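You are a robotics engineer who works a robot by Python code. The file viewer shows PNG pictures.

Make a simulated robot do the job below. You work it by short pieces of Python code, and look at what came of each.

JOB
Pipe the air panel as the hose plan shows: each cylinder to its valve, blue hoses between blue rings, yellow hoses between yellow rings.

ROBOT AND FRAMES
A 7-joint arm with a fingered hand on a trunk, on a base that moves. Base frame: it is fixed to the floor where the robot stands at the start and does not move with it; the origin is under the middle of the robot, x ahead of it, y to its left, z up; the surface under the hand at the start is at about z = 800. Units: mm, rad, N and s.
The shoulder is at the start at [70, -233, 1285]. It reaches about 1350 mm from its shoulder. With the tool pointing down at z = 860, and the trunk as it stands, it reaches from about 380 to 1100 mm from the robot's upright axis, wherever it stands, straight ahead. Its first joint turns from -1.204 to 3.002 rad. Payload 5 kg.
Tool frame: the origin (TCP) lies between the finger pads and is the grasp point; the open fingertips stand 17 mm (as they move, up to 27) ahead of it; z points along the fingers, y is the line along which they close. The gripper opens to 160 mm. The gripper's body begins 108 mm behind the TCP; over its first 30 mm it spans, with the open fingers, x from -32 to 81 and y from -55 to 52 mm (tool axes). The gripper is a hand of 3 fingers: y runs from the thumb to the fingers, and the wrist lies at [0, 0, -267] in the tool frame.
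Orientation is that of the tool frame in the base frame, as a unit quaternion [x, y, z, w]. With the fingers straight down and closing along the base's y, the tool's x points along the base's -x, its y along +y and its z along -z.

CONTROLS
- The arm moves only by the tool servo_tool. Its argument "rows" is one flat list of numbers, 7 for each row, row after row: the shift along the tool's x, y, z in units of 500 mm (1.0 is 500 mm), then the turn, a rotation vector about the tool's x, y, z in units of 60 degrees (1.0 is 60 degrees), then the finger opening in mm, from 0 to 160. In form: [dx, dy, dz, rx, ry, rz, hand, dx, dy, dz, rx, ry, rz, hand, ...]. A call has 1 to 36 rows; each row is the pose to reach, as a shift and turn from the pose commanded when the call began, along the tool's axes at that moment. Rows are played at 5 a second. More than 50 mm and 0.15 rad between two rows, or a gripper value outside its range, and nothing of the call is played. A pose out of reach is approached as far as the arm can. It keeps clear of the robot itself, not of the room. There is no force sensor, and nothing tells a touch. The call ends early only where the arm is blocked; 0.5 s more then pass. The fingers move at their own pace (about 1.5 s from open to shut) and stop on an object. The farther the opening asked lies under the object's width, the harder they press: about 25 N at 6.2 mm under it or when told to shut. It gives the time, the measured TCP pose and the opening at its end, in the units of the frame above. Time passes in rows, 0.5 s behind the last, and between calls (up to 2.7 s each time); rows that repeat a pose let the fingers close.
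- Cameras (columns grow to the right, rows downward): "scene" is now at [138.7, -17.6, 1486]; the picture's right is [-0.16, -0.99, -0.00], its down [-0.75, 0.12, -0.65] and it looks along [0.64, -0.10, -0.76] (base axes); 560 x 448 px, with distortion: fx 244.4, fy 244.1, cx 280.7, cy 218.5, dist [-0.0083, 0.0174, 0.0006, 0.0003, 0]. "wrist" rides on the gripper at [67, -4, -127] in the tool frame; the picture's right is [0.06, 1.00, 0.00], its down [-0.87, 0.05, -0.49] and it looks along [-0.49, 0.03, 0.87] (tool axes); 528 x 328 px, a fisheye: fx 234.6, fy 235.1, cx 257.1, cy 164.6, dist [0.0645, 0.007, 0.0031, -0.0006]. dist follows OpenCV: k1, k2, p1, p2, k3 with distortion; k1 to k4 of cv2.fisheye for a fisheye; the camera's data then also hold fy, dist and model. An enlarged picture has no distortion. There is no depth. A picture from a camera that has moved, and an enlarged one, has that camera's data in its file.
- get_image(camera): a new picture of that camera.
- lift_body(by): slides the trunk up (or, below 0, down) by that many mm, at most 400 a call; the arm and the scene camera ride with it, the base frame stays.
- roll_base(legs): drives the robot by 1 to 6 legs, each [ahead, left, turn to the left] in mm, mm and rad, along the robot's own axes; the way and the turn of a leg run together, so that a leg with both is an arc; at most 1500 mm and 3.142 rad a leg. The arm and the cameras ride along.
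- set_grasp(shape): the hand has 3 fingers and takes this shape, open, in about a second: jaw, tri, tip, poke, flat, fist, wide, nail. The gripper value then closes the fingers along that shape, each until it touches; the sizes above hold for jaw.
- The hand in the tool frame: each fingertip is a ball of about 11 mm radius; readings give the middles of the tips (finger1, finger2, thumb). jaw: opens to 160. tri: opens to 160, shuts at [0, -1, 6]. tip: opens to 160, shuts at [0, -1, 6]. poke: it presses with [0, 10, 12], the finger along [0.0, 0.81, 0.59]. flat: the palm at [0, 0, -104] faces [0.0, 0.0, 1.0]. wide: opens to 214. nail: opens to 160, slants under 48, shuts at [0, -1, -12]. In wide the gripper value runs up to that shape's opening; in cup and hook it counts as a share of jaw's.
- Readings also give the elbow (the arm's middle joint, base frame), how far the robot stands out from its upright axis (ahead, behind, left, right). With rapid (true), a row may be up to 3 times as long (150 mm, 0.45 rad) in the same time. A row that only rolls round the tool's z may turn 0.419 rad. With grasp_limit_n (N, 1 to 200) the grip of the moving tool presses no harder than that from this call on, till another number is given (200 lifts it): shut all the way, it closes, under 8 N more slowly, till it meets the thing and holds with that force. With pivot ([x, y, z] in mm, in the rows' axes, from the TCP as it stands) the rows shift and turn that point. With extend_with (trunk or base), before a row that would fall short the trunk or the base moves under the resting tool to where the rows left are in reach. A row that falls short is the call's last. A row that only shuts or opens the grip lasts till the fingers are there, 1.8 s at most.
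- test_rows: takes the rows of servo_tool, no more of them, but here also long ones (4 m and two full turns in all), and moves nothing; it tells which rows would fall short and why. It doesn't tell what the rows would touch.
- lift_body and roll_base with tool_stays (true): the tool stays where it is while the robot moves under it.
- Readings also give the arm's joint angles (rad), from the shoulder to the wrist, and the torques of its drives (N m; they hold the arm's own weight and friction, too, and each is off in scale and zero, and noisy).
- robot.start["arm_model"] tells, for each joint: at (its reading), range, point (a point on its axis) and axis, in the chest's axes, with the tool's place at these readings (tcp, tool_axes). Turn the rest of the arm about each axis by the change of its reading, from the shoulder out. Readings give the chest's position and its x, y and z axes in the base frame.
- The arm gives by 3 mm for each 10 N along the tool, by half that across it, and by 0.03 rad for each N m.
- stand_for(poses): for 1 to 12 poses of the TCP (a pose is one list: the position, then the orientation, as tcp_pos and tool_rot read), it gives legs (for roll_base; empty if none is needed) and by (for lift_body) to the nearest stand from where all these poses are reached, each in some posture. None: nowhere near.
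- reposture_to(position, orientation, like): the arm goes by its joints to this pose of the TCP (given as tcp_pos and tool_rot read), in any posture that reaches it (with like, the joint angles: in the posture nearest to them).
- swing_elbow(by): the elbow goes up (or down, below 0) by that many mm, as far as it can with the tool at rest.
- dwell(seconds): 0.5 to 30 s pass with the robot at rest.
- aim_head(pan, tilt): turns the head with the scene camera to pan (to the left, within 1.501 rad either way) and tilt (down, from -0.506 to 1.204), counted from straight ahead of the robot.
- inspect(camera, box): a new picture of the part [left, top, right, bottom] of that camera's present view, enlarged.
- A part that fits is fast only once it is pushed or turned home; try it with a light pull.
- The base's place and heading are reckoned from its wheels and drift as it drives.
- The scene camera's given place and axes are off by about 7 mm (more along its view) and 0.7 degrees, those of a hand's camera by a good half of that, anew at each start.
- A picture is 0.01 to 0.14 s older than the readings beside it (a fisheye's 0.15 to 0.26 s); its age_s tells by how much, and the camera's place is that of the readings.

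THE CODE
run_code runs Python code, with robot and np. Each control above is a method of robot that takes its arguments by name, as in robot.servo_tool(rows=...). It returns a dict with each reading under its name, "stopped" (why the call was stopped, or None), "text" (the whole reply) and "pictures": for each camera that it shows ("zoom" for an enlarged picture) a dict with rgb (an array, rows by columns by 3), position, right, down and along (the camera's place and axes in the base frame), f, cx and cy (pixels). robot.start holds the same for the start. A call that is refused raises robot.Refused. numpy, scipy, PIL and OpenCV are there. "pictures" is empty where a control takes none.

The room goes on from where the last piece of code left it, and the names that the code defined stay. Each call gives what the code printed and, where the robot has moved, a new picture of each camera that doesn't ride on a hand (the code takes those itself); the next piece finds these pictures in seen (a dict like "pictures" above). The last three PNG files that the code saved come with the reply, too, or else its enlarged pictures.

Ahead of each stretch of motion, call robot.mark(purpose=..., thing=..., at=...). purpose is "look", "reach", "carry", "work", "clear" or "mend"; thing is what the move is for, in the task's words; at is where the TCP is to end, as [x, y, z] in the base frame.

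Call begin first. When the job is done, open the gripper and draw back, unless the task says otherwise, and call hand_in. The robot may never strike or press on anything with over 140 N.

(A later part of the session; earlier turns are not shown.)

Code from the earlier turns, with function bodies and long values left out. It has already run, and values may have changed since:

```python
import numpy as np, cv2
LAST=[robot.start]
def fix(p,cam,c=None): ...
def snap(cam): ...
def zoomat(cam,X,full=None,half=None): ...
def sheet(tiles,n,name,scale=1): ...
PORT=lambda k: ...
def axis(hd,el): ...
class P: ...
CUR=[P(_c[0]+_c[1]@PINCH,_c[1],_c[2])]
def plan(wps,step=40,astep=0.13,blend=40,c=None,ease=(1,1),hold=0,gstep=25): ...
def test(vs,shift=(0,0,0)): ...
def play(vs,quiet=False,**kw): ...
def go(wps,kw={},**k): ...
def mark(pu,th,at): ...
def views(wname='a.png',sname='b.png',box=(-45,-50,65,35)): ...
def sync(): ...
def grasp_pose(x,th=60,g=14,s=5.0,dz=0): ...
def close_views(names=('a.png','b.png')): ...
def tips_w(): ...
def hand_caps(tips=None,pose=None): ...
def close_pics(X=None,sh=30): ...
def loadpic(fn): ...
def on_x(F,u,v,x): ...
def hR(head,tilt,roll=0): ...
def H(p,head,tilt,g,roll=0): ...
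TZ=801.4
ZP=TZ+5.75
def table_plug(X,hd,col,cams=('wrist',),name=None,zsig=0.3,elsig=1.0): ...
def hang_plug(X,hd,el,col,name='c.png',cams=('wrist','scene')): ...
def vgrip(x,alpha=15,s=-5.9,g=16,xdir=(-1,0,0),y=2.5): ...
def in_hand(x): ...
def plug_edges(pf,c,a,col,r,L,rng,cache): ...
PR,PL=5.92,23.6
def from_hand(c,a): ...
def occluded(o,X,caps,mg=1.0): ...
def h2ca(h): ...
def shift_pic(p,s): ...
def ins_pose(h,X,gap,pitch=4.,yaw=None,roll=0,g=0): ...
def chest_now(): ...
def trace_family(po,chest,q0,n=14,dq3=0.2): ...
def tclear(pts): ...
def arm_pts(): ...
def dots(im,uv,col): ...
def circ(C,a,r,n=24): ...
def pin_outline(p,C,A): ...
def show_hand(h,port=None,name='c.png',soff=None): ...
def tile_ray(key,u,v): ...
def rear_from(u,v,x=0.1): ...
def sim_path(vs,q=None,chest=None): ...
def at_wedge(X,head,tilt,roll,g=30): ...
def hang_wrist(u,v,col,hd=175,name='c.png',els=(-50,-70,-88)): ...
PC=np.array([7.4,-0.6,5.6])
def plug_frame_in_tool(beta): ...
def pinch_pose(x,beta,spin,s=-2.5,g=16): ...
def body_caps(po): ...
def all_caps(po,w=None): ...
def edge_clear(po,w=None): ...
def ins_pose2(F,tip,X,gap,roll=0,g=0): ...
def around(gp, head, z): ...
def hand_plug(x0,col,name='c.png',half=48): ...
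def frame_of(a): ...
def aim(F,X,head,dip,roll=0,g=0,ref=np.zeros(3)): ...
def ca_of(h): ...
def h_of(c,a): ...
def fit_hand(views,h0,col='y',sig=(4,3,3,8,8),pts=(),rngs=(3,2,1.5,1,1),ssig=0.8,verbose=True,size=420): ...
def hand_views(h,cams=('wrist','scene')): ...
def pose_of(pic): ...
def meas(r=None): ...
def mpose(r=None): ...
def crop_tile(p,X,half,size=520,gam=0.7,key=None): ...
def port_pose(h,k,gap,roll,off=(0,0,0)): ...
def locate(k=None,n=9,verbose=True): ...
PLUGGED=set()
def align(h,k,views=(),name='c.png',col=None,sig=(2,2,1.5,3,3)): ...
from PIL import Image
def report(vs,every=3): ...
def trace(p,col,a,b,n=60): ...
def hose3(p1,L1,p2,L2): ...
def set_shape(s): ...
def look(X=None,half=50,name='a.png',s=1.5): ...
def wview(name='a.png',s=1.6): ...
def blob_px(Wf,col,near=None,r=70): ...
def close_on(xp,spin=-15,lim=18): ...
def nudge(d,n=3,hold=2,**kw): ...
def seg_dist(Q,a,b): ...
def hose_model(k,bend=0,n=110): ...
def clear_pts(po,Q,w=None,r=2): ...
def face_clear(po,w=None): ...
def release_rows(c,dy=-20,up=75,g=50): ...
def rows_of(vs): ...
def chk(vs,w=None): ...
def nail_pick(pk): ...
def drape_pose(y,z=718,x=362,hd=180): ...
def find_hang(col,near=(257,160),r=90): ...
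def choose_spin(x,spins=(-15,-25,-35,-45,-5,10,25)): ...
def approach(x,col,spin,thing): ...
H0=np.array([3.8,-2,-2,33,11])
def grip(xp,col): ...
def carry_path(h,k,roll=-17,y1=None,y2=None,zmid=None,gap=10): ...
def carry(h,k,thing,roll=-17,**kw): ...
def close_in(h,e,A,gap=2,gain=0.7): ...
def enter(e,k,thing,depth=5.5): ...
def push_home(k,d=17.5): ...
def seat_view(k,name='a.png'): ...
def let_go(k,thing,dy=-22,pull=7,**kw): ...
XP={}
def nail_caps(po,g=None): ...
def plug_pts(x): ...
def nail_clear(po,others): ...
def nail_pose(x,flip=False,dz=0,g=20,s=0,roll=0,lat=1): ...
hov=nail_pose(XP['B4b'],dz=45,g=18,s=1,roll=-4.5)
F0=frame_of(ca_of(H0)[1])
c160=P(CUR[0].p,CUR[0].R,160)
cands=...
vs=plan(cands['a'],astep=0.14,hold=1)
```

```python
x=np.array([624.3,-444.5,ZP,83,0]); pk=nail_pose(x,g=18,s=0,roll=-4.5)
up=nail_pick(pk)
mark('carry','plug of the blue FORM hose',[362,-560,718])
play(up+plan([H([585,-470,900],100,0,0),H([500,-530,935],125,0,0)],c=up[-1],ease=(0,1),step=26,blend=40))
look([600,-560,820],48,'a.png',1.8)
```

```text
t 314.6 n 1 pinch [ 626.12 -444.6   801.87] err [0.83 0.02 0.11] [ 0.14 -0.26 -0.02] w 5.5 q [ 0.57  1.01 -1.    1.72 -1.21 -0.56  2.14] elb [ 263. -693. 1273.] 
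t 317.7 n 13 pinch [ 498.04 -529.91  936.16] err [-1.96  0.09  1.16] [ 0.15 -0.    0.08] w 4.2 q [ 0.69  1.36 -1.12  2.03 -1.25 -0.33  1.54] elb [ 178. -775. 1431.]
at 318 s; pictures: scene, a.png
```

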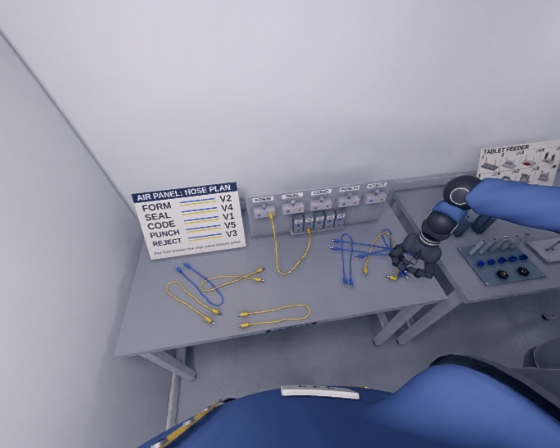

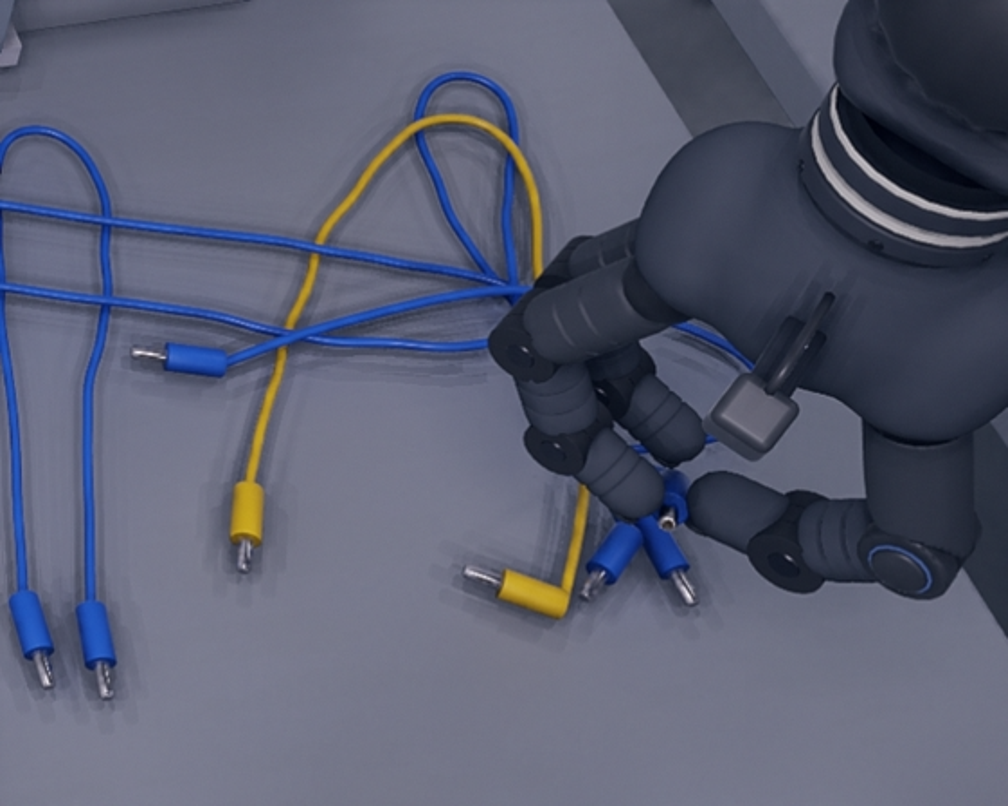

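```python
wview('a.png',1.8)
z=zoomat('wrist',[590,-620,810],half=70); Image.fromarray(z['rgb']).resize((900,900),Image.BICUBIC).save('b.png')
```

```text
at 319 s; pictures: a.png, b.png
```

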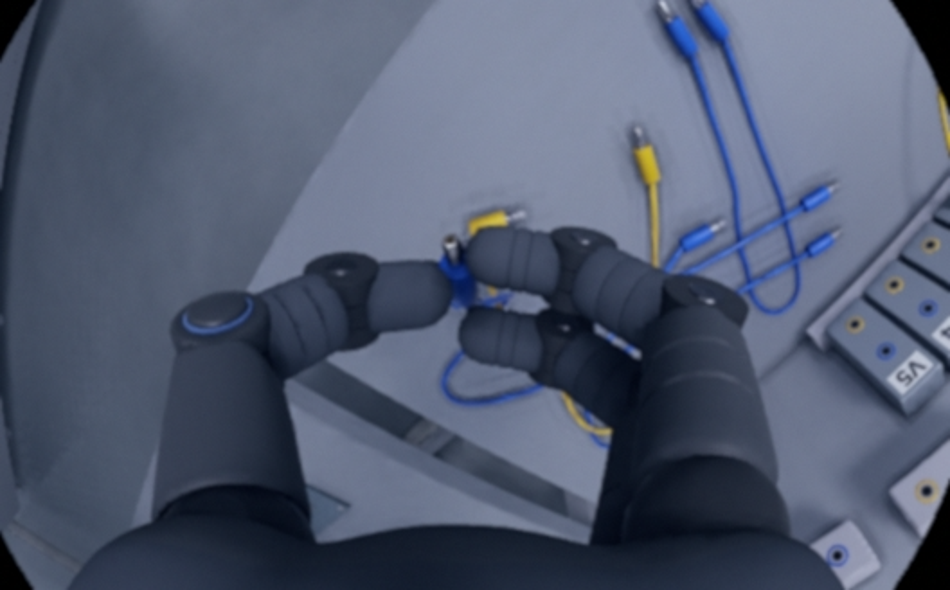

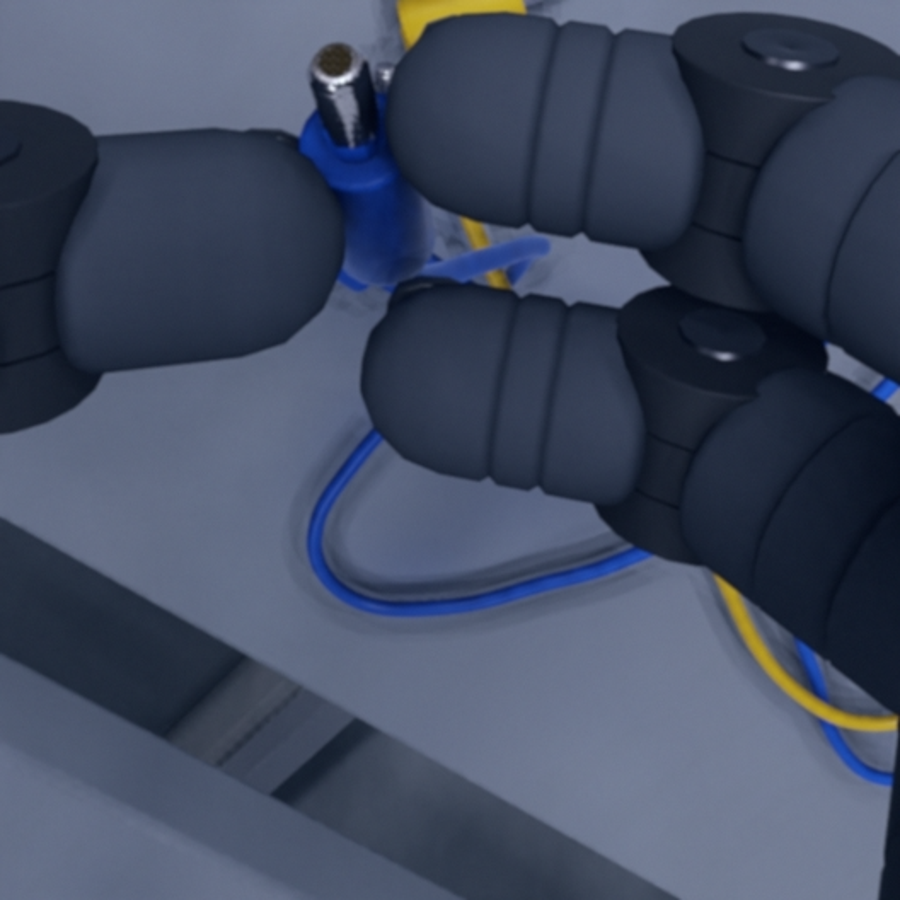

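```python
rel=H([335,-540,790],180,-22,0)
vs=plan([H([410,-545,880],160,-5,0),rel],blend=50,step=24,astep=0.12,hold=1)
mark('carry','plug of the blue FORM hose',rel)
if chk(vs): play(vs)
look([560,-540,800],52,'a.png',1.8); wview('b.png',1.4)
```

```text
n 13 face 245 edge 29 wrist 246 q [ 0.17  1.51 -1.43  2.09  0.09 -0.59 -0.06] every row is in reach
t 321.4 n 13 pinch [ 333.07 -540.93  789.22] err [-1.93 -0.93 -0.78] [-0.19  0.16 -0.22] w 2.3 q [ 0.2   1.51 -1.47  2.1   0.1  -0.6  -0.06] elb [  89. -792. 1469.]
at 322 s; pictures: scene, a.png, b.png
```

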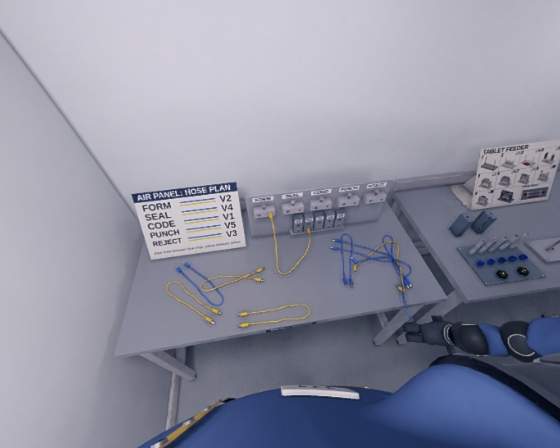

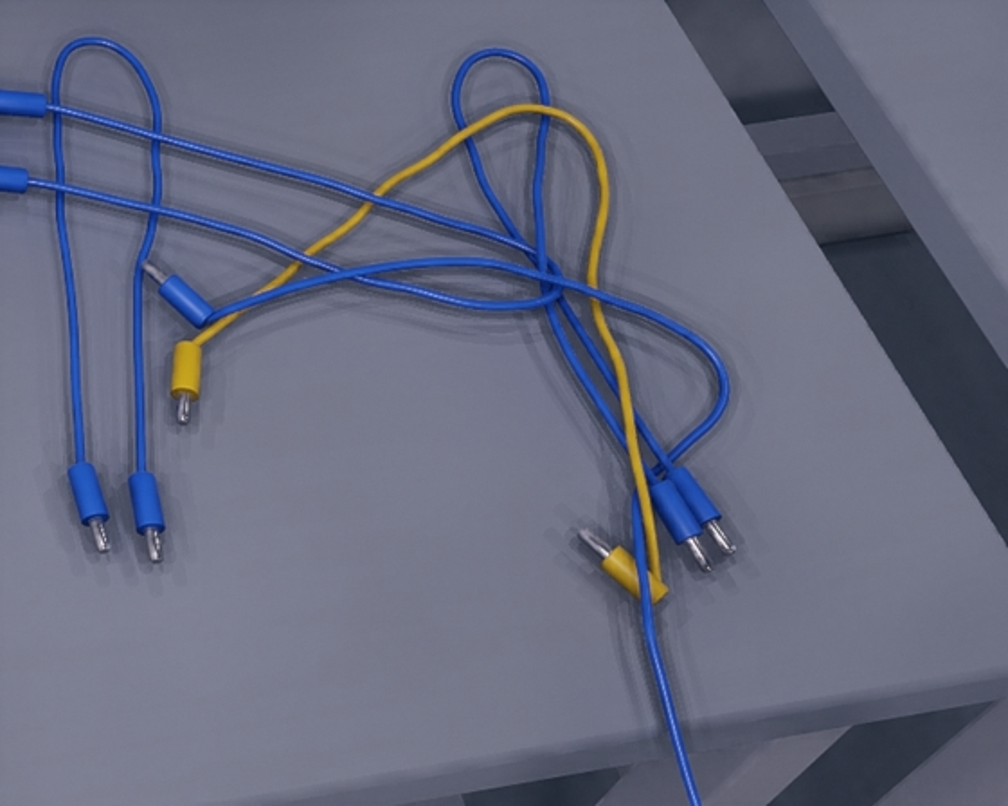

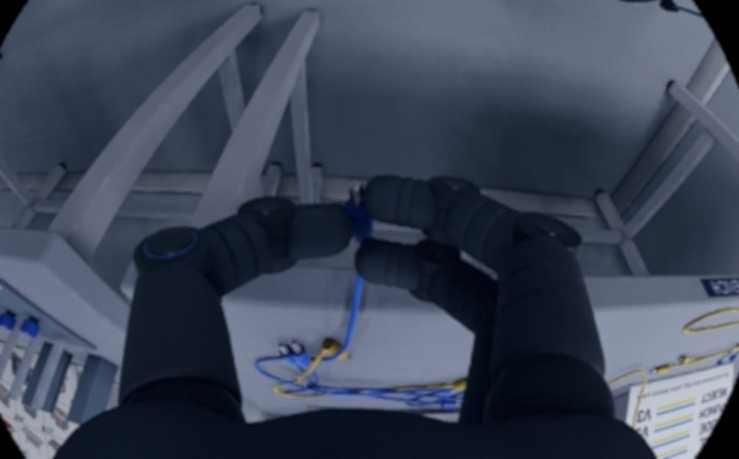

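```python
rel=drape_pose(-538,712,358)
mark('carry','plug of the blue FORM hose',rel)
go([rel],step=26,hold=1)
mark('clear','plug of the blue FORM hose',rel); set_shape('jaw')
Image.fromarray(np.zeros((8,8,3),np.uint8)).save('a.png')
```

```text
t 323.5 n 7 pinch [ 357.32 -538.24  710.35] err [-0.68 -0.24 -1.65] [ 0.07  0.23 -0.01] w 2.3 q [ 0.14  1.34 -1.57  1.9   0.55 -0.5  -0.28] elb [  95. -771. 1367.]
at 324 s; pictures: scene, a.png
```

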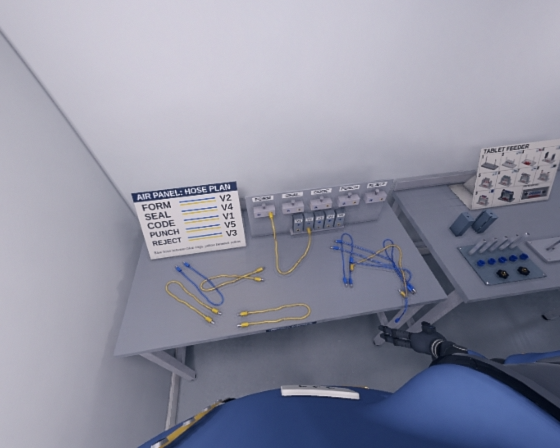

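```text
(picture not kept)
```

```python
wview('a.png',1.4); x=find_hang('b'); spin=choose_spin(x); print(spin)
```

```text
plug [ 384.15 -534.4   693.88   81.33  -88.62] [ 0.    0.02 -1.  ] [53] 0.63 sd [ 0.32  0.02  0.18 25.28  0.19]
tri [ 383.63 -534.36  694.39] [0.1 0.1] plug [ 383.68 -534.39  694.26   -9.6   -95.88] [53, 53] 1.14 sd [0.04 0.02 0.04 1.59 0.36]
edge [  7.   13.7  20.1  22.1   0.5  -8.8 -14. ]
-15
at 325 s; pictures: a.png, b.png
```

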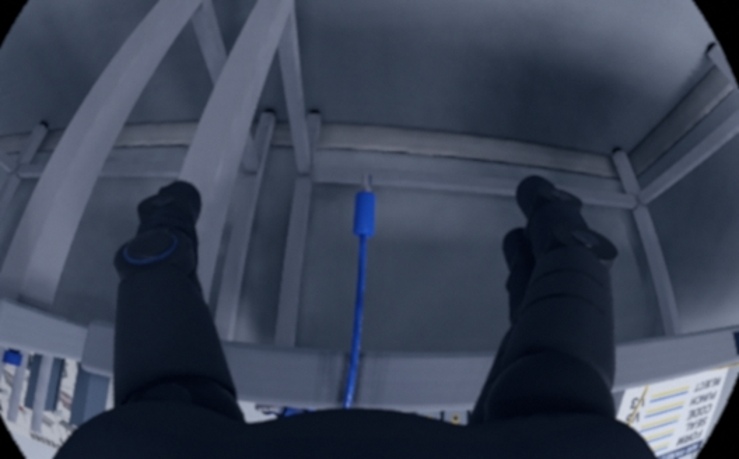

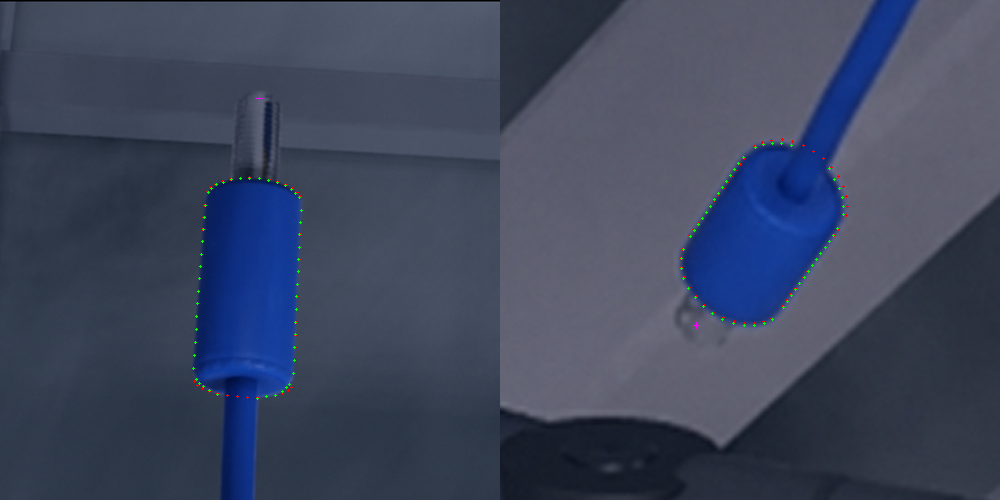

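```python
def find_hang(col,near=(257,160),r=90):
    Wf=snap('wrist'); u,v=blob_px(Wf,col,near,r); x,z=hang_wrist(u,v,col,name='b.png',els=(-70,-88))
    try:
        x2,_=hang_plug(x[:3],x[3],x[4],col,name=None)
        if np.linalg.norm(x2[:3]-x[:3])<6:
            a=0.65*axis(*x[3:5])+0.35*axis(*x2[3:5]); a/=np.linalg.norm(a); x=np.r_[(x[:3]+x2[:3])/2,np.degrees(np.arctan2(a[1],a[0])),np.degrees(np.arcsin(a[2]))]
    except Exception as ex: print('no stereo',ex)
    return x
def pinch(col,thing,spin=None,near=(257,160)):
    x=find_hang(col,near); spin=choose_spin(x) if spin is None else spin
    xp=approach(x,col,spin,thing)
    p,Rm=meas(); d=(xp[:3]-5*axis(*xp[3:5]))-(p+Rm@PC)
    if np.linalg.norm(d)>4: print('too far off',d); return None
    ia=np.array(Image.open('a.png').resize((420,420))); h=grip(xp,col); sheet([ia,np.array(Image.open('a.png'))],2,'a.png'); return h
h=pinch('b','hanging plug of the blue FORM hose')
```

```text
plug [ 384.13 -534.41  693.9    87.06  -88.63] [ 0.    0.02 -1.  ] [53] 0.64 sd [ 0.32  0.02  0.18 25.48  0.16]
tri [ 383.63 -534.36  694.38] [0.1 0.1] plug [ 383.68 -534.39  694.26  170.32  -84.11] [53, 53] 1.14 sd [0.05 0.02 0.04 1.59 0.36]
edge [ 12.2  18.2  21.2  23.6   5.6  -3.7 -11.8]
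n 11 face 387 edge 10 wrist 161 q [ 0.2   1.36 -1.52  1.83  0.32 -0.28  0.16] every row is in reach
t 328.1 n 11 pinch [ 385.46 -536.29  707.95] err [-1.94  0.82  0.58] [-0.29 -0.24  0.22] w 24.6 q [ 0.18  1.37 -1.51  1.84  0.34 -0.29  0.14] elb [ 101. -776. 1388.] 
beta 35.7 skew -0.3 centre from pinch (ahead,left,up) [ 4.48 -0.46 -0.05] n [54] rms 1.36 sd [0.37 0.03 0.26 8.95 0.82]
t 330.2 n 4 pinch [ 385.01 -537.32  707.92] err [-2.36 -0.6   0.08] [-0.24 -0.04  0.13] w 6.4 q [ 0.18  1.37 -1.51  1.84  0.34 -0.29  0.14] elb [ 101. -776. 1388.] 
h [ 3.4  -1.59 -1.14 34.96 11.05  0.   -0.  ] sd [1.03 0.36 1.88 3.56 0.89] n [31] rms 0.32 tip [ 19.34 -11.25  29.96]
at 330 s; pictures: scene, b.png, a.png
```

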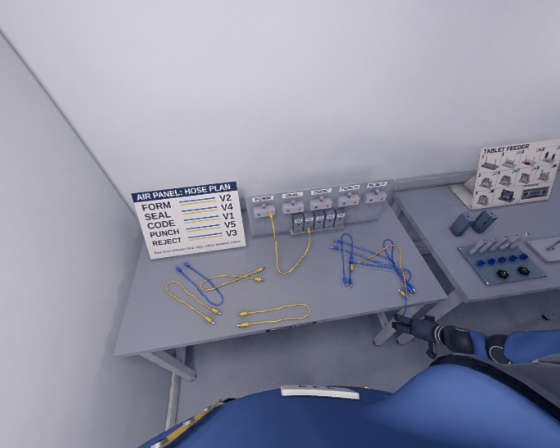

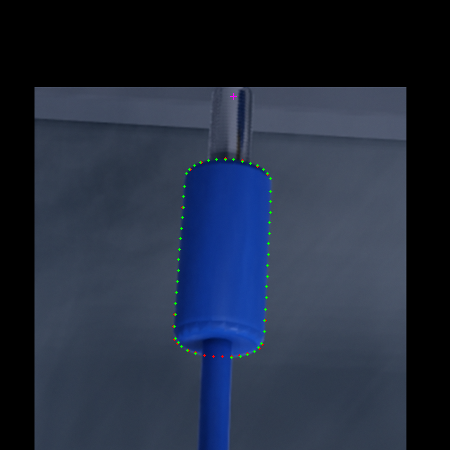

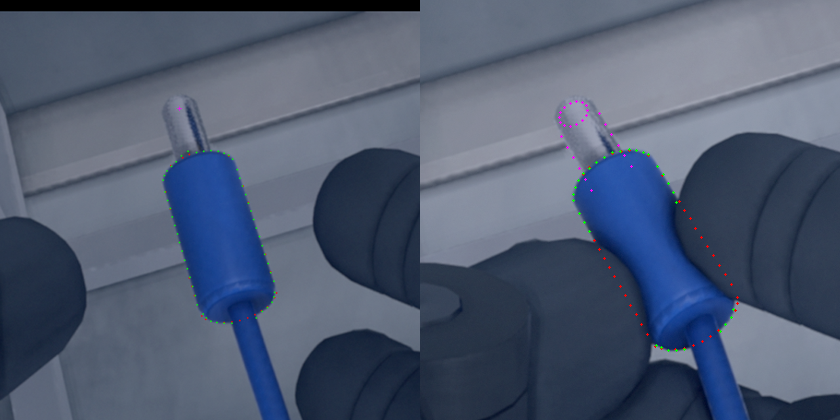

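```python
F1=frame_of(ca_of(h)[1]); c=CUR[0]
W=[c.mv([-25,0,50]),aim(F1,[372,-530,880],150,55,-15),aim(F1,[470,-450,1020],100,25,-15),aim(F1,[620,-280,965],45,10,-17)]
vs=plan(W,blend=60,astep=0.14,step=34)
print(test(vs[::2]+[port_pose(h,'V2b',45,-17,(0,0,6)),port_pose(h,'V2b',-22,-17)]))
if chk(vs,5):
    mark('carry','blue FORM hose to V2',port_pose(h,'V2b',10,-17)); play(vs)
look([620,-450,820],66,'a.png',1.8); wview('b.png',1.4)
```

```text
every row is in reach
n 24 face 157 edge 12 wrist 173 q [ 0.44  1.24 -1.26  2.22  0.1  -0.68  2.81] every row is in reach
t 335.5 n 24 pinch [ 620.35 -281.29  965.32] err [ 0.35 -1.29  0.32] [-0.09  0.03  0.16] w 4.6 q [ 0.45  1.24 -1.28  2.23  0.12 -0.68  2.8 ] elb [ 175. -754. 1347.]
at 336 s; pictures: scene, a.png, b.png
```

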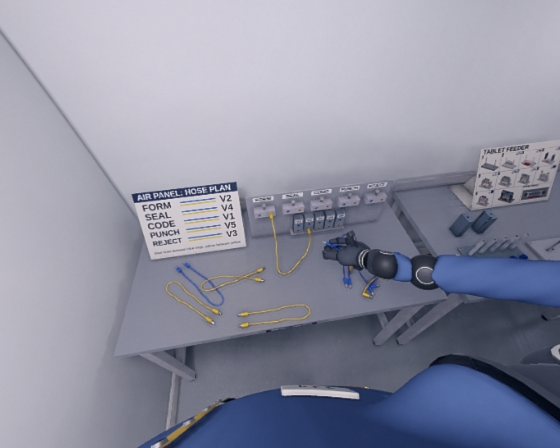

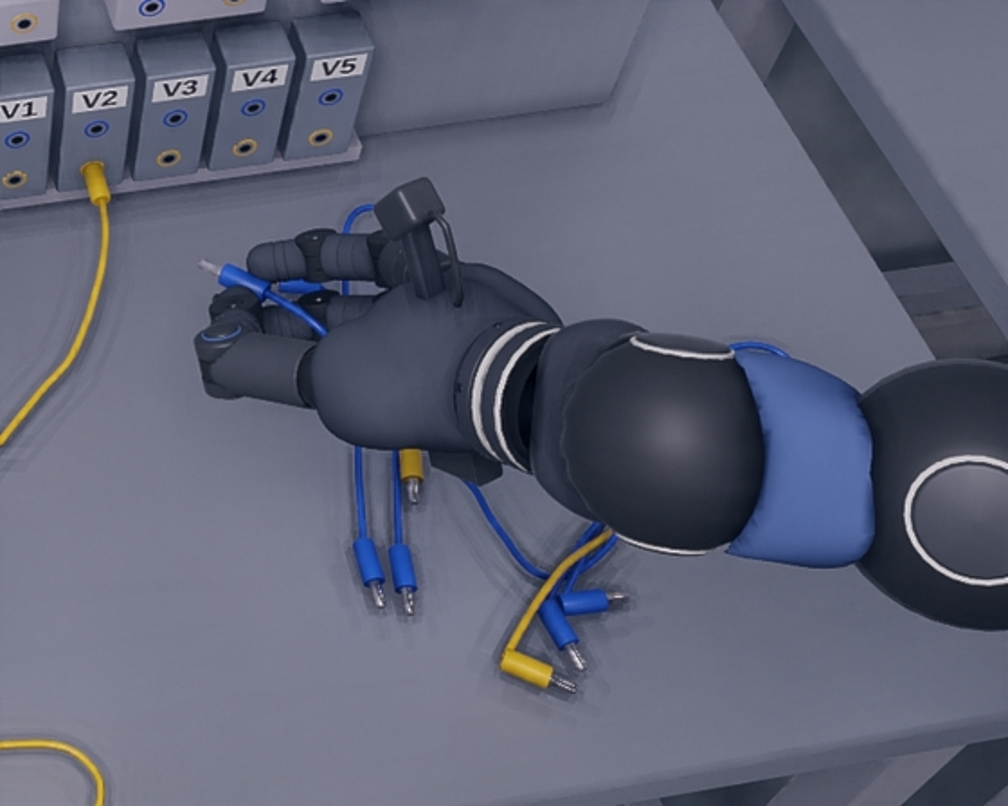

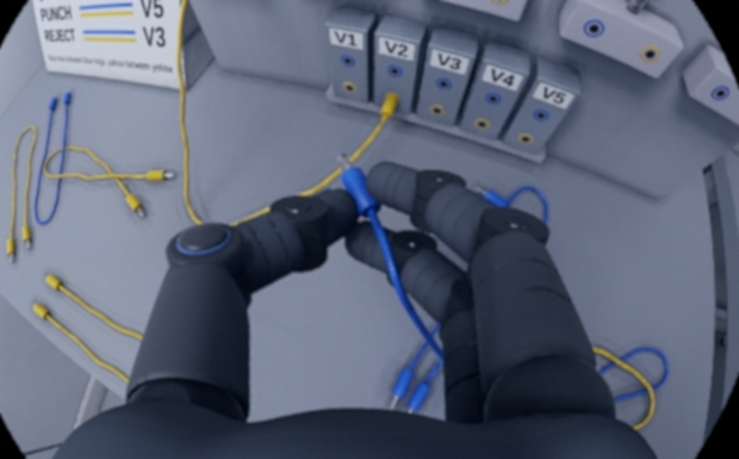

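```python
vs=plan([port_pose(h,'V2b',45,-17,(0,0,6)),port_pose(h,'V2b',10,-17)],blend=50,astep=0.13,step=30,hold=2)
if chk(vs,5): play(vs); print(tclear(arm_pts()))
h,e,A=align(h,'V2b',name='a.png'); wview('b.png',1.4)
```

```text
n 12 face 24 edge 52 wrist 118 q [ 0.44  0.61 -1.33  1.78  1.27 -1.09  2.21] every row is in reach
t 338.2 n 12 pinch [ 759.08 -244.17  885.59] err [-0.02 -0.8   1.97] [-0.09 -0.07 -0.26] w 2.0 q [ 0.35  0.58 -1.19  1.8   1.26 -1.03  2.12] elb [ 250. -513. 1082.] 
119.41262211842854
h [ 4.19 -1.94 -1.88 31.36 10.07 -0.    0.  ] sd [0.85 0.31 1.37 2.38 0.99] n [31] rms 0.62 tip [18.21 -9.71 32.01]
rings ['V2b', 'V1b', 'V3b', 'V3y', 'V4b', 'V4y'] hand shift [ 0.03 -0.62 -1.75] turn [ 0.07  0.   -0.05] rms 0.65
tip - hole [-9.49 -3.6  -2.05] axis [ 1.   -0.04 -0.05]
at 340 s; pictures: scene, a.png, b.png
```

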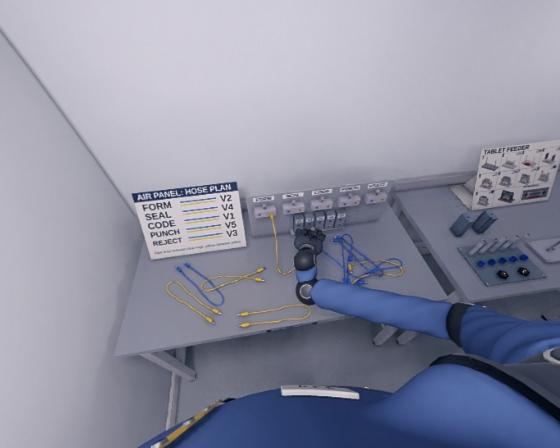

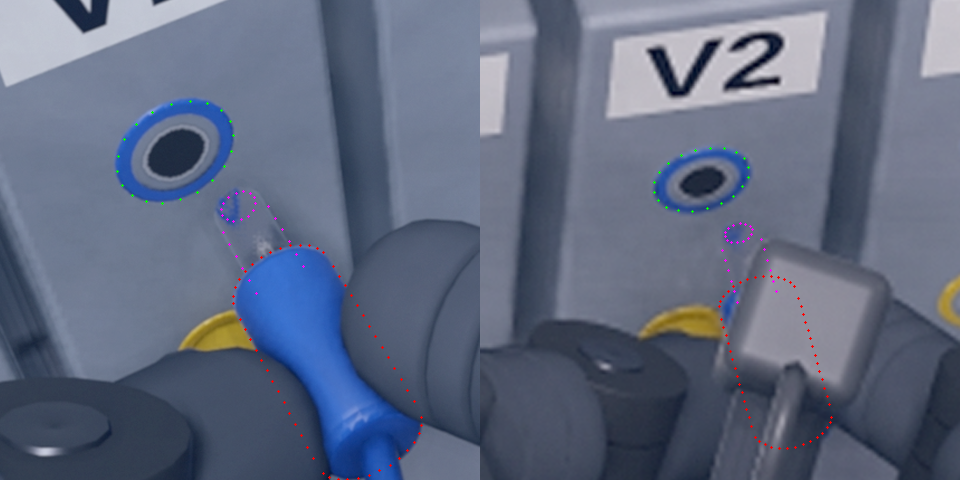

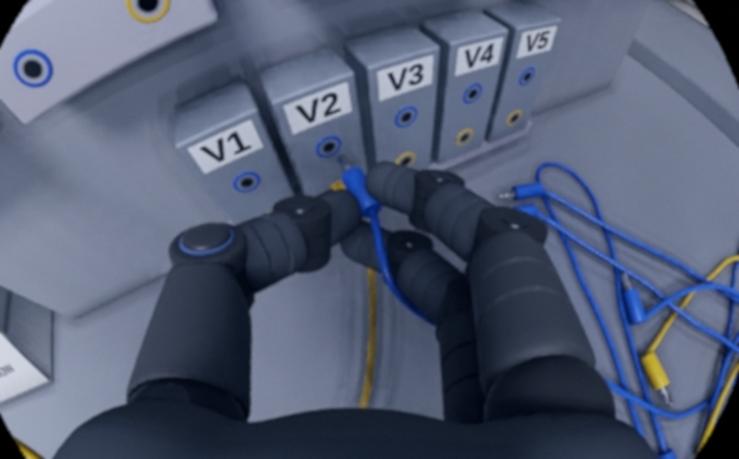

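```python
def port_clear(po,tips=None,skip=None):
    tips=LAST[0]['fingertips'] if tips is None else tips; out={}
    for k in PLUGGED:
        if k==skip: continue
        Q=PORT(k)+np.c_[-np.linspace(3,21,7),np.zeros((7,2))]
        d=min((seg_dist(Q,a,b)-r-PR).min() for a,b,r in hand_caps(tips,(po.p,po.R)))
        if d<15: out[k]=round(float(d),1)
    return out
print(LAST[0]['fingertips'])
for ro in(-17,-27,-7): print(ro,[port_clear(port_pose(h,'V2b',g,ro)) for g in(-5,-14,-18)])
close_in(h,e,A)
h,e,A=align(h,'V2b',name='a.png')
```

```text
[[16.1, 13.7, 7.0], [-15.2, 3.2, 2.8], [-0.4, -8.7, 2.2]]
-17 [{'V2y': 9.9}, {'V2y': 5.8}, {'V2y': 4.9}]
-27 [{'V2y': 8.3}, {'V2y': 3.9}, {'V2y': 2.9}]
-7 [{'V2y': 12.1}, {'V2y': 8.4}, {'V2y': 7.5}]
h [ 4.25 -1.9  -2.08 31.15  9.93 -0.   -0.  ] sd [0.7  0.26 1.08 1.8  0.93] n [30] rms 0.44 tip [18.02 -9.58 32.23]
rings ['V2b', 'V1b', 'V3b', 'V4b', 'V4y'] hand shift [ 0.23 -1.05 -1.13] turn [-0.04  0.01 -0.09] rms 0.66
tip - hole [-2.22  0.02 -1.13] axis [ 1.   -0.01 -0.03]
at 341 s; pictures: scene, a.png
```

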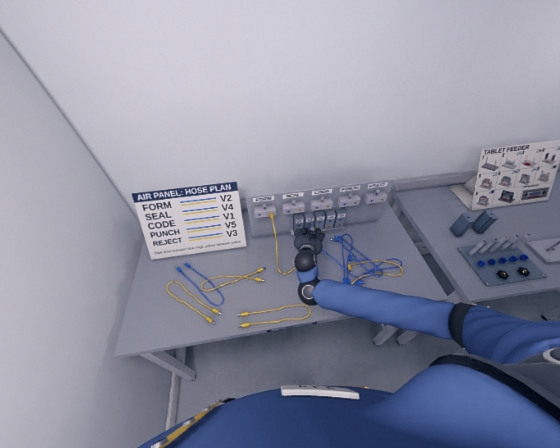

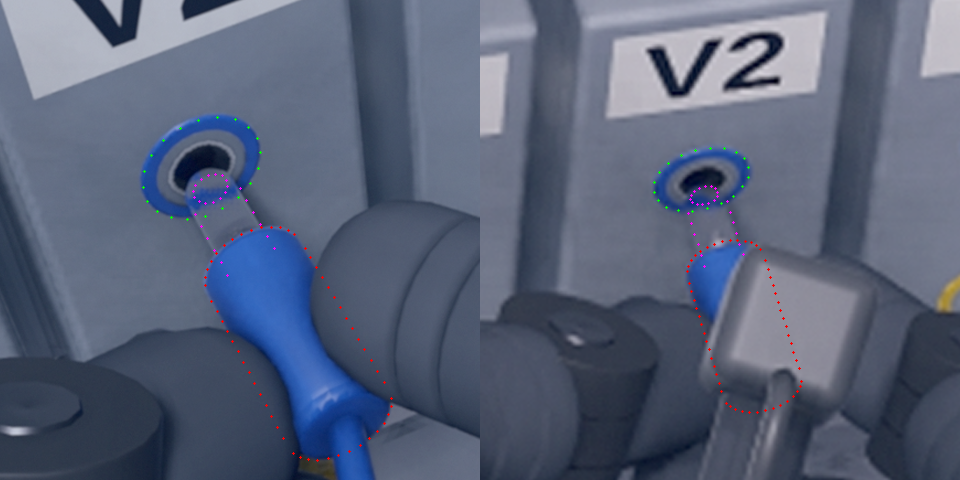

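```python
def insert(h,e,k,thing,zb=0.2):
    lag=enter(np.array([e[0],e[1],e[2]+zb]),k,thing)
    h2,e2,A2=align(h,k,name='b.png')
    if lag<2.2 and e2[0]>3.3:
        push_home(k,d=22-e2[0]); seat_view(k); return True
    print('NOT IN'); return False
ok=insert(h,e,'V2b','blue plug into V2')
```

```text
entered: moved [ 5.21 -2.1   1.57] of 7.7
h [ 4.09 -2.1  -2.38 31.84 10.81 -0.   -0.  ] sd [0.68 0.27 1.1  1.89 0.99] n [28] rms 0.47 tip [17.87 -9.72 32.03]
rings ['V1b', 'V3b', 'V4b', 'SEALy', 'V4y'] hand shift [ 0.71  0.65 -2.03] turn [0.1  0.01 0.01] rms 0.72
tip - hole [ 3.32 -0.11 -0.45] axis [ 1.    0.   -0.02]
NOT IN
at 342 s; pictures: scene, b.png
```

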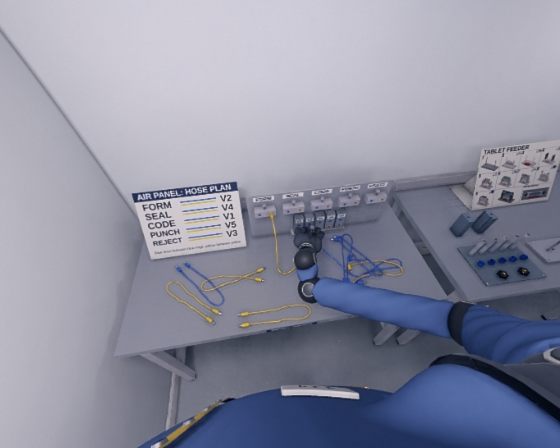

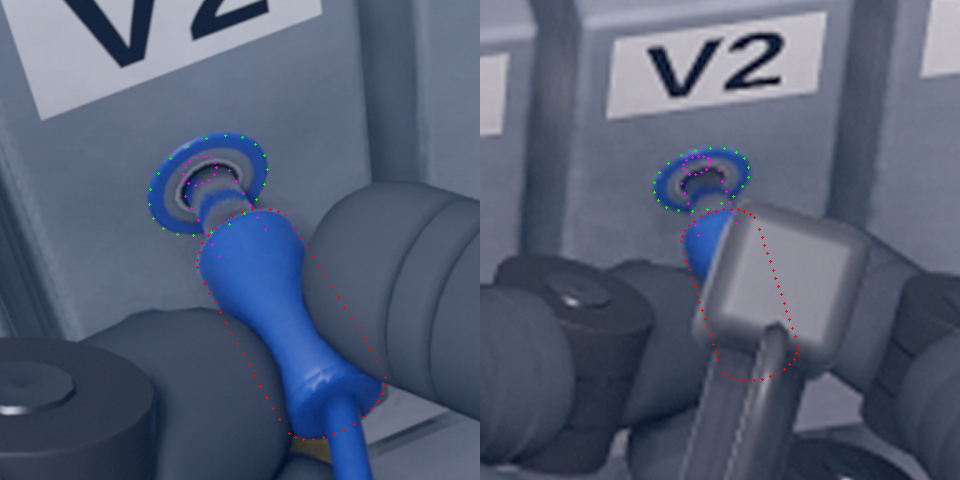

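```python
def insert(h,e,k,thing,zb=0.2):
    lag=enter(np.array([e[0],e[1],e[2]+zb]),k,thing)
    h2,e2,A2=align(h,k,name='b.png')
    if lag<3.2 and e2[0]>2.6 and np.hypot(e2[1],e2[2]+0.5)<1.3:
        push_home(k,d=21.5-e2[0]); seat_view(k); return True
    print('NOT IN'); return False
push_home('V2b',d=18); seat_view('V2b'); wview('b.png',1.4)
def hose_arc(k,turn=-60,Rr=45,n=130,straight=25,sag=500):
    s=np.arange(0,n,3.); th=np.clip((s-straight)/Rr,0,abs(np.radians(turn)))*np.sign(turn)
    return PORT(k)+np.c_[-PL-np.cumsum(np.cos(th))*3,np.cumsum(np.sin(th))*3,-s**2/sag]
c=CUR[0].mv([-7,0,0])
for dy in(-22,-40):
    print(dy,[[round(float(clear_pts(v,hose_arc('V2b',t))),0) for v in release_rows(c,dy)] for t in(-50,-25)])
```

```text
pushed: moved [13.75  2.82 -0.82] lag 4.2 w 2.4
-22 [[-10.0, -9.0, -7.0, 4.0, 24.0, 44.0, 52.0], [-11.0, -10.0, -5.0, 12.0, 28.0, 45.0, 53.0]]
-40 [[-10.0, -9.0, -6.0, 9.0, 31.0, 52.0, 60.0], [-11.0, -10.0, -4.0, 16.0, 31.0, 54.0, 63.0]]
at 344 s; pictures: scene, a.png, b.png
```

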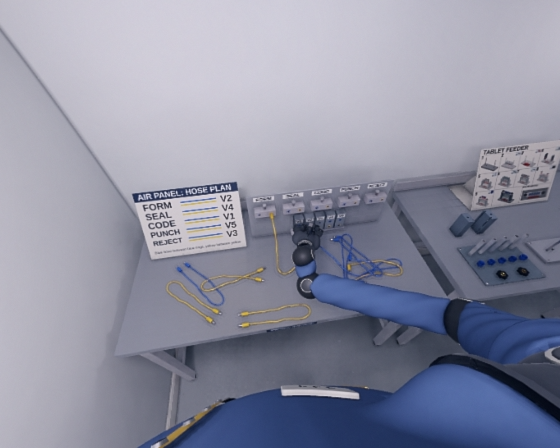

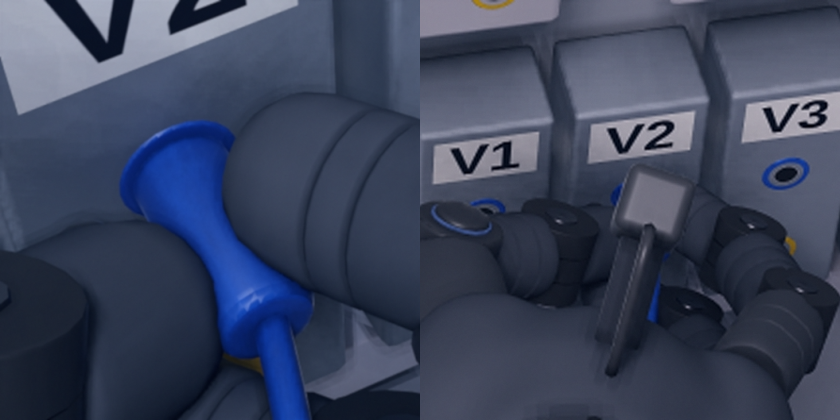

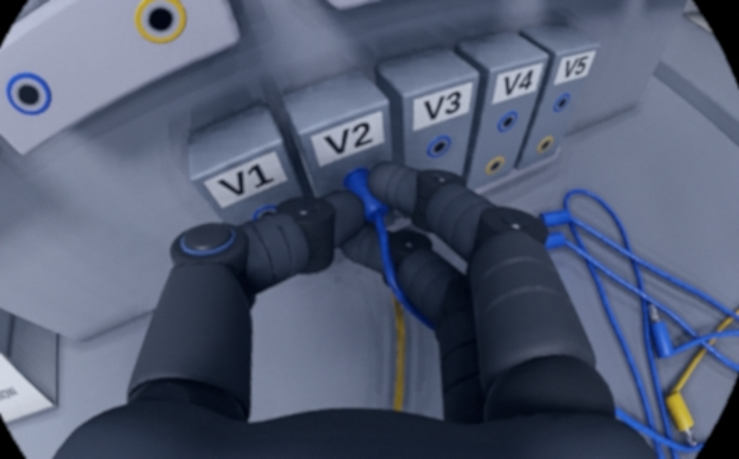

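```python
def release_rows(c,dy=-20,up=75,g=50,side=False):
    if side: return [c.mv([0,0,0],g=10),c.mv([-5,0,0],g=14),c.mv([-12,dy*0.15,1],g=28),c.mv([-18,dy*0.45,6],g=g),c.mv([-22,dy*0.75,22],g=g+6),c.mv([-30,dy*0.95,46],g=g+6),c.mv([-40,dy,up-8],g=g+6),c.mv([-46,dy,up],g=g+6)]
    return [c.mv([0,0,0],g=10),c.mv([-5,0,0],g=14),c.mv([-13,dy*0.1,3],g=26),c.mv([-21,dy*0.4,18],g=g-6),c.mv([-29,dy*0.85,42],g=g),c.mv([-40,dy,up-10],g=g),c.mv([-46,dy,up],g=g)]
let_go('V2b','blue plug in V2',dy=-30,side=True)
wview('b.png',1.6); look([620,-450,805],50,'a.png',2.2)
```

```text
pull: came back [-0.7  -0.51 -0.45]
t 346.9 n 8 pinch [ 739.65 -271.57  959.02] err [ 0.49 -0.76 -1.2 ] [-0.18  0.26 -0.11] w 55.6 q [ 0.3   0.65 -1.11  1.98  1.32 -1.03  1.97] elb [ 227. -546. 1096.]
at 347 s; pictures: scene, b.png, a.png
```

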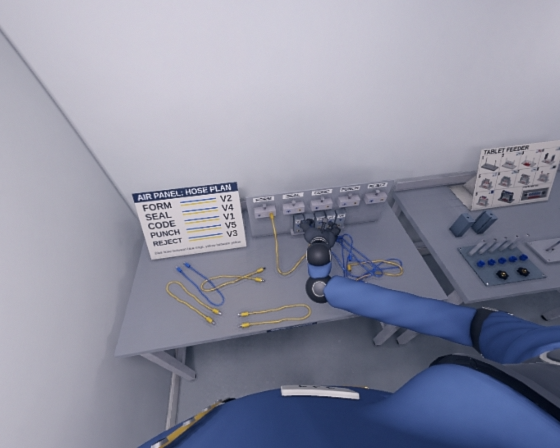

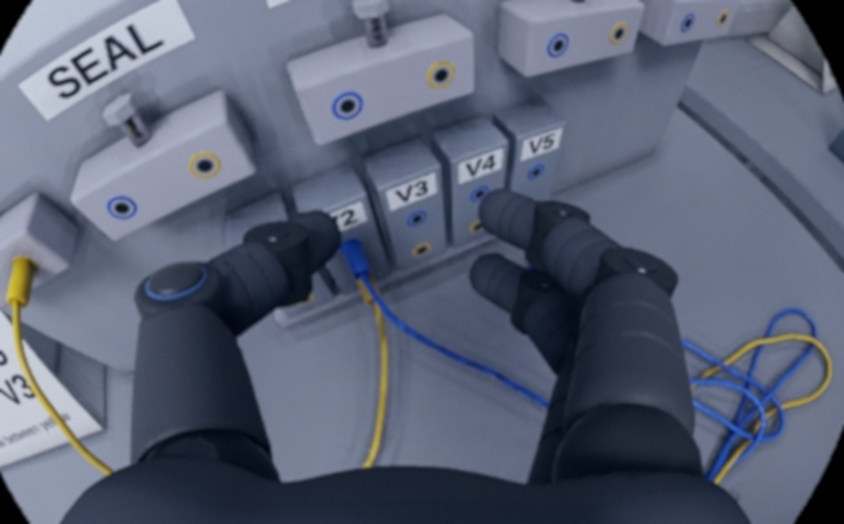

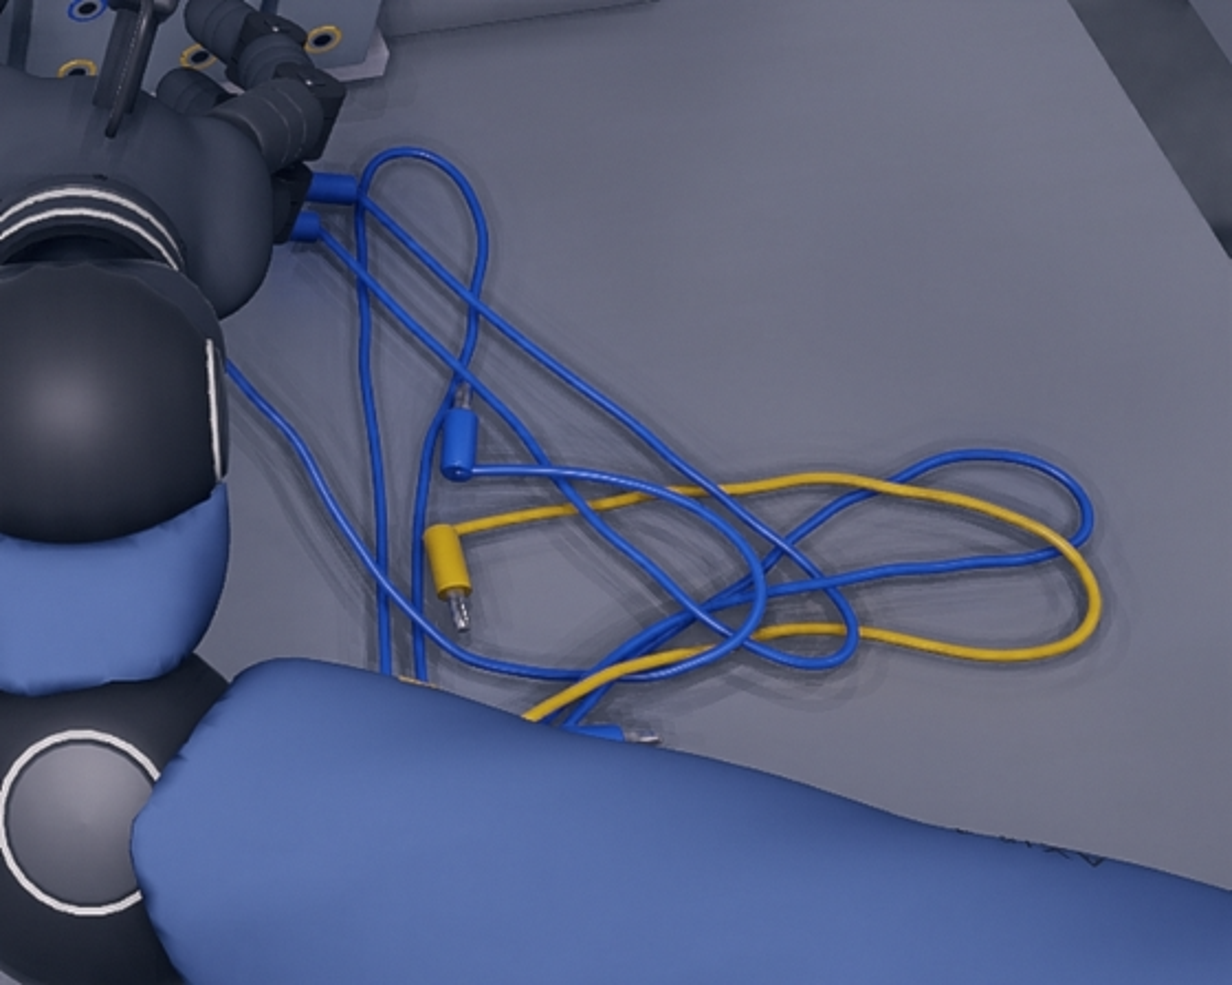

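```python
zs0=fix(zoomat('scene',[610,-450,810],half=24),'scene'); Image.fromarray(zs0['rgb']).resize((1120,890),Image.BICUBIC).save('b.png')
hov=H([628,-455,885],88,0,36)
vs=plan([aim(F0,[660,-320,950],55,15,-15,g=44),aim(F0,[625,-410,915],98,40,-15,g=38),hov],astep=0.14,hold=1)
if chk(vs):
    mark('reach','free end of the blue FORM hose',[628,-455,825]); play(vs)
zw=fix(zoomat('wrist',[610,-450,810],half=80),'wrist'); Image.fromarray(zw['rgb']).resize((1056,1056),Image.BICUBIC).save('a.png'); print(zs0['rgb'].shape)
```

```text
n 20 face 40 edge 65 wrist 185 q [ 1.1   1.09 -1.57  1.77 -1.19 -0.29  2.23] every row is in reach
t 351.2 n 20 pinch [ 627.38 -454.79  883.63] err [-0.62  0.21 -1.37] [ 0.41  0.01 -0.07] w 37.0 q [ 0.86  1.08 -1.24  1.78 -1.32 -0.37  2.21] elb [ 303. -711. 1350.] 
(445, 560, 3)
at 351 s; pictures: scene, b.png, a.png
```

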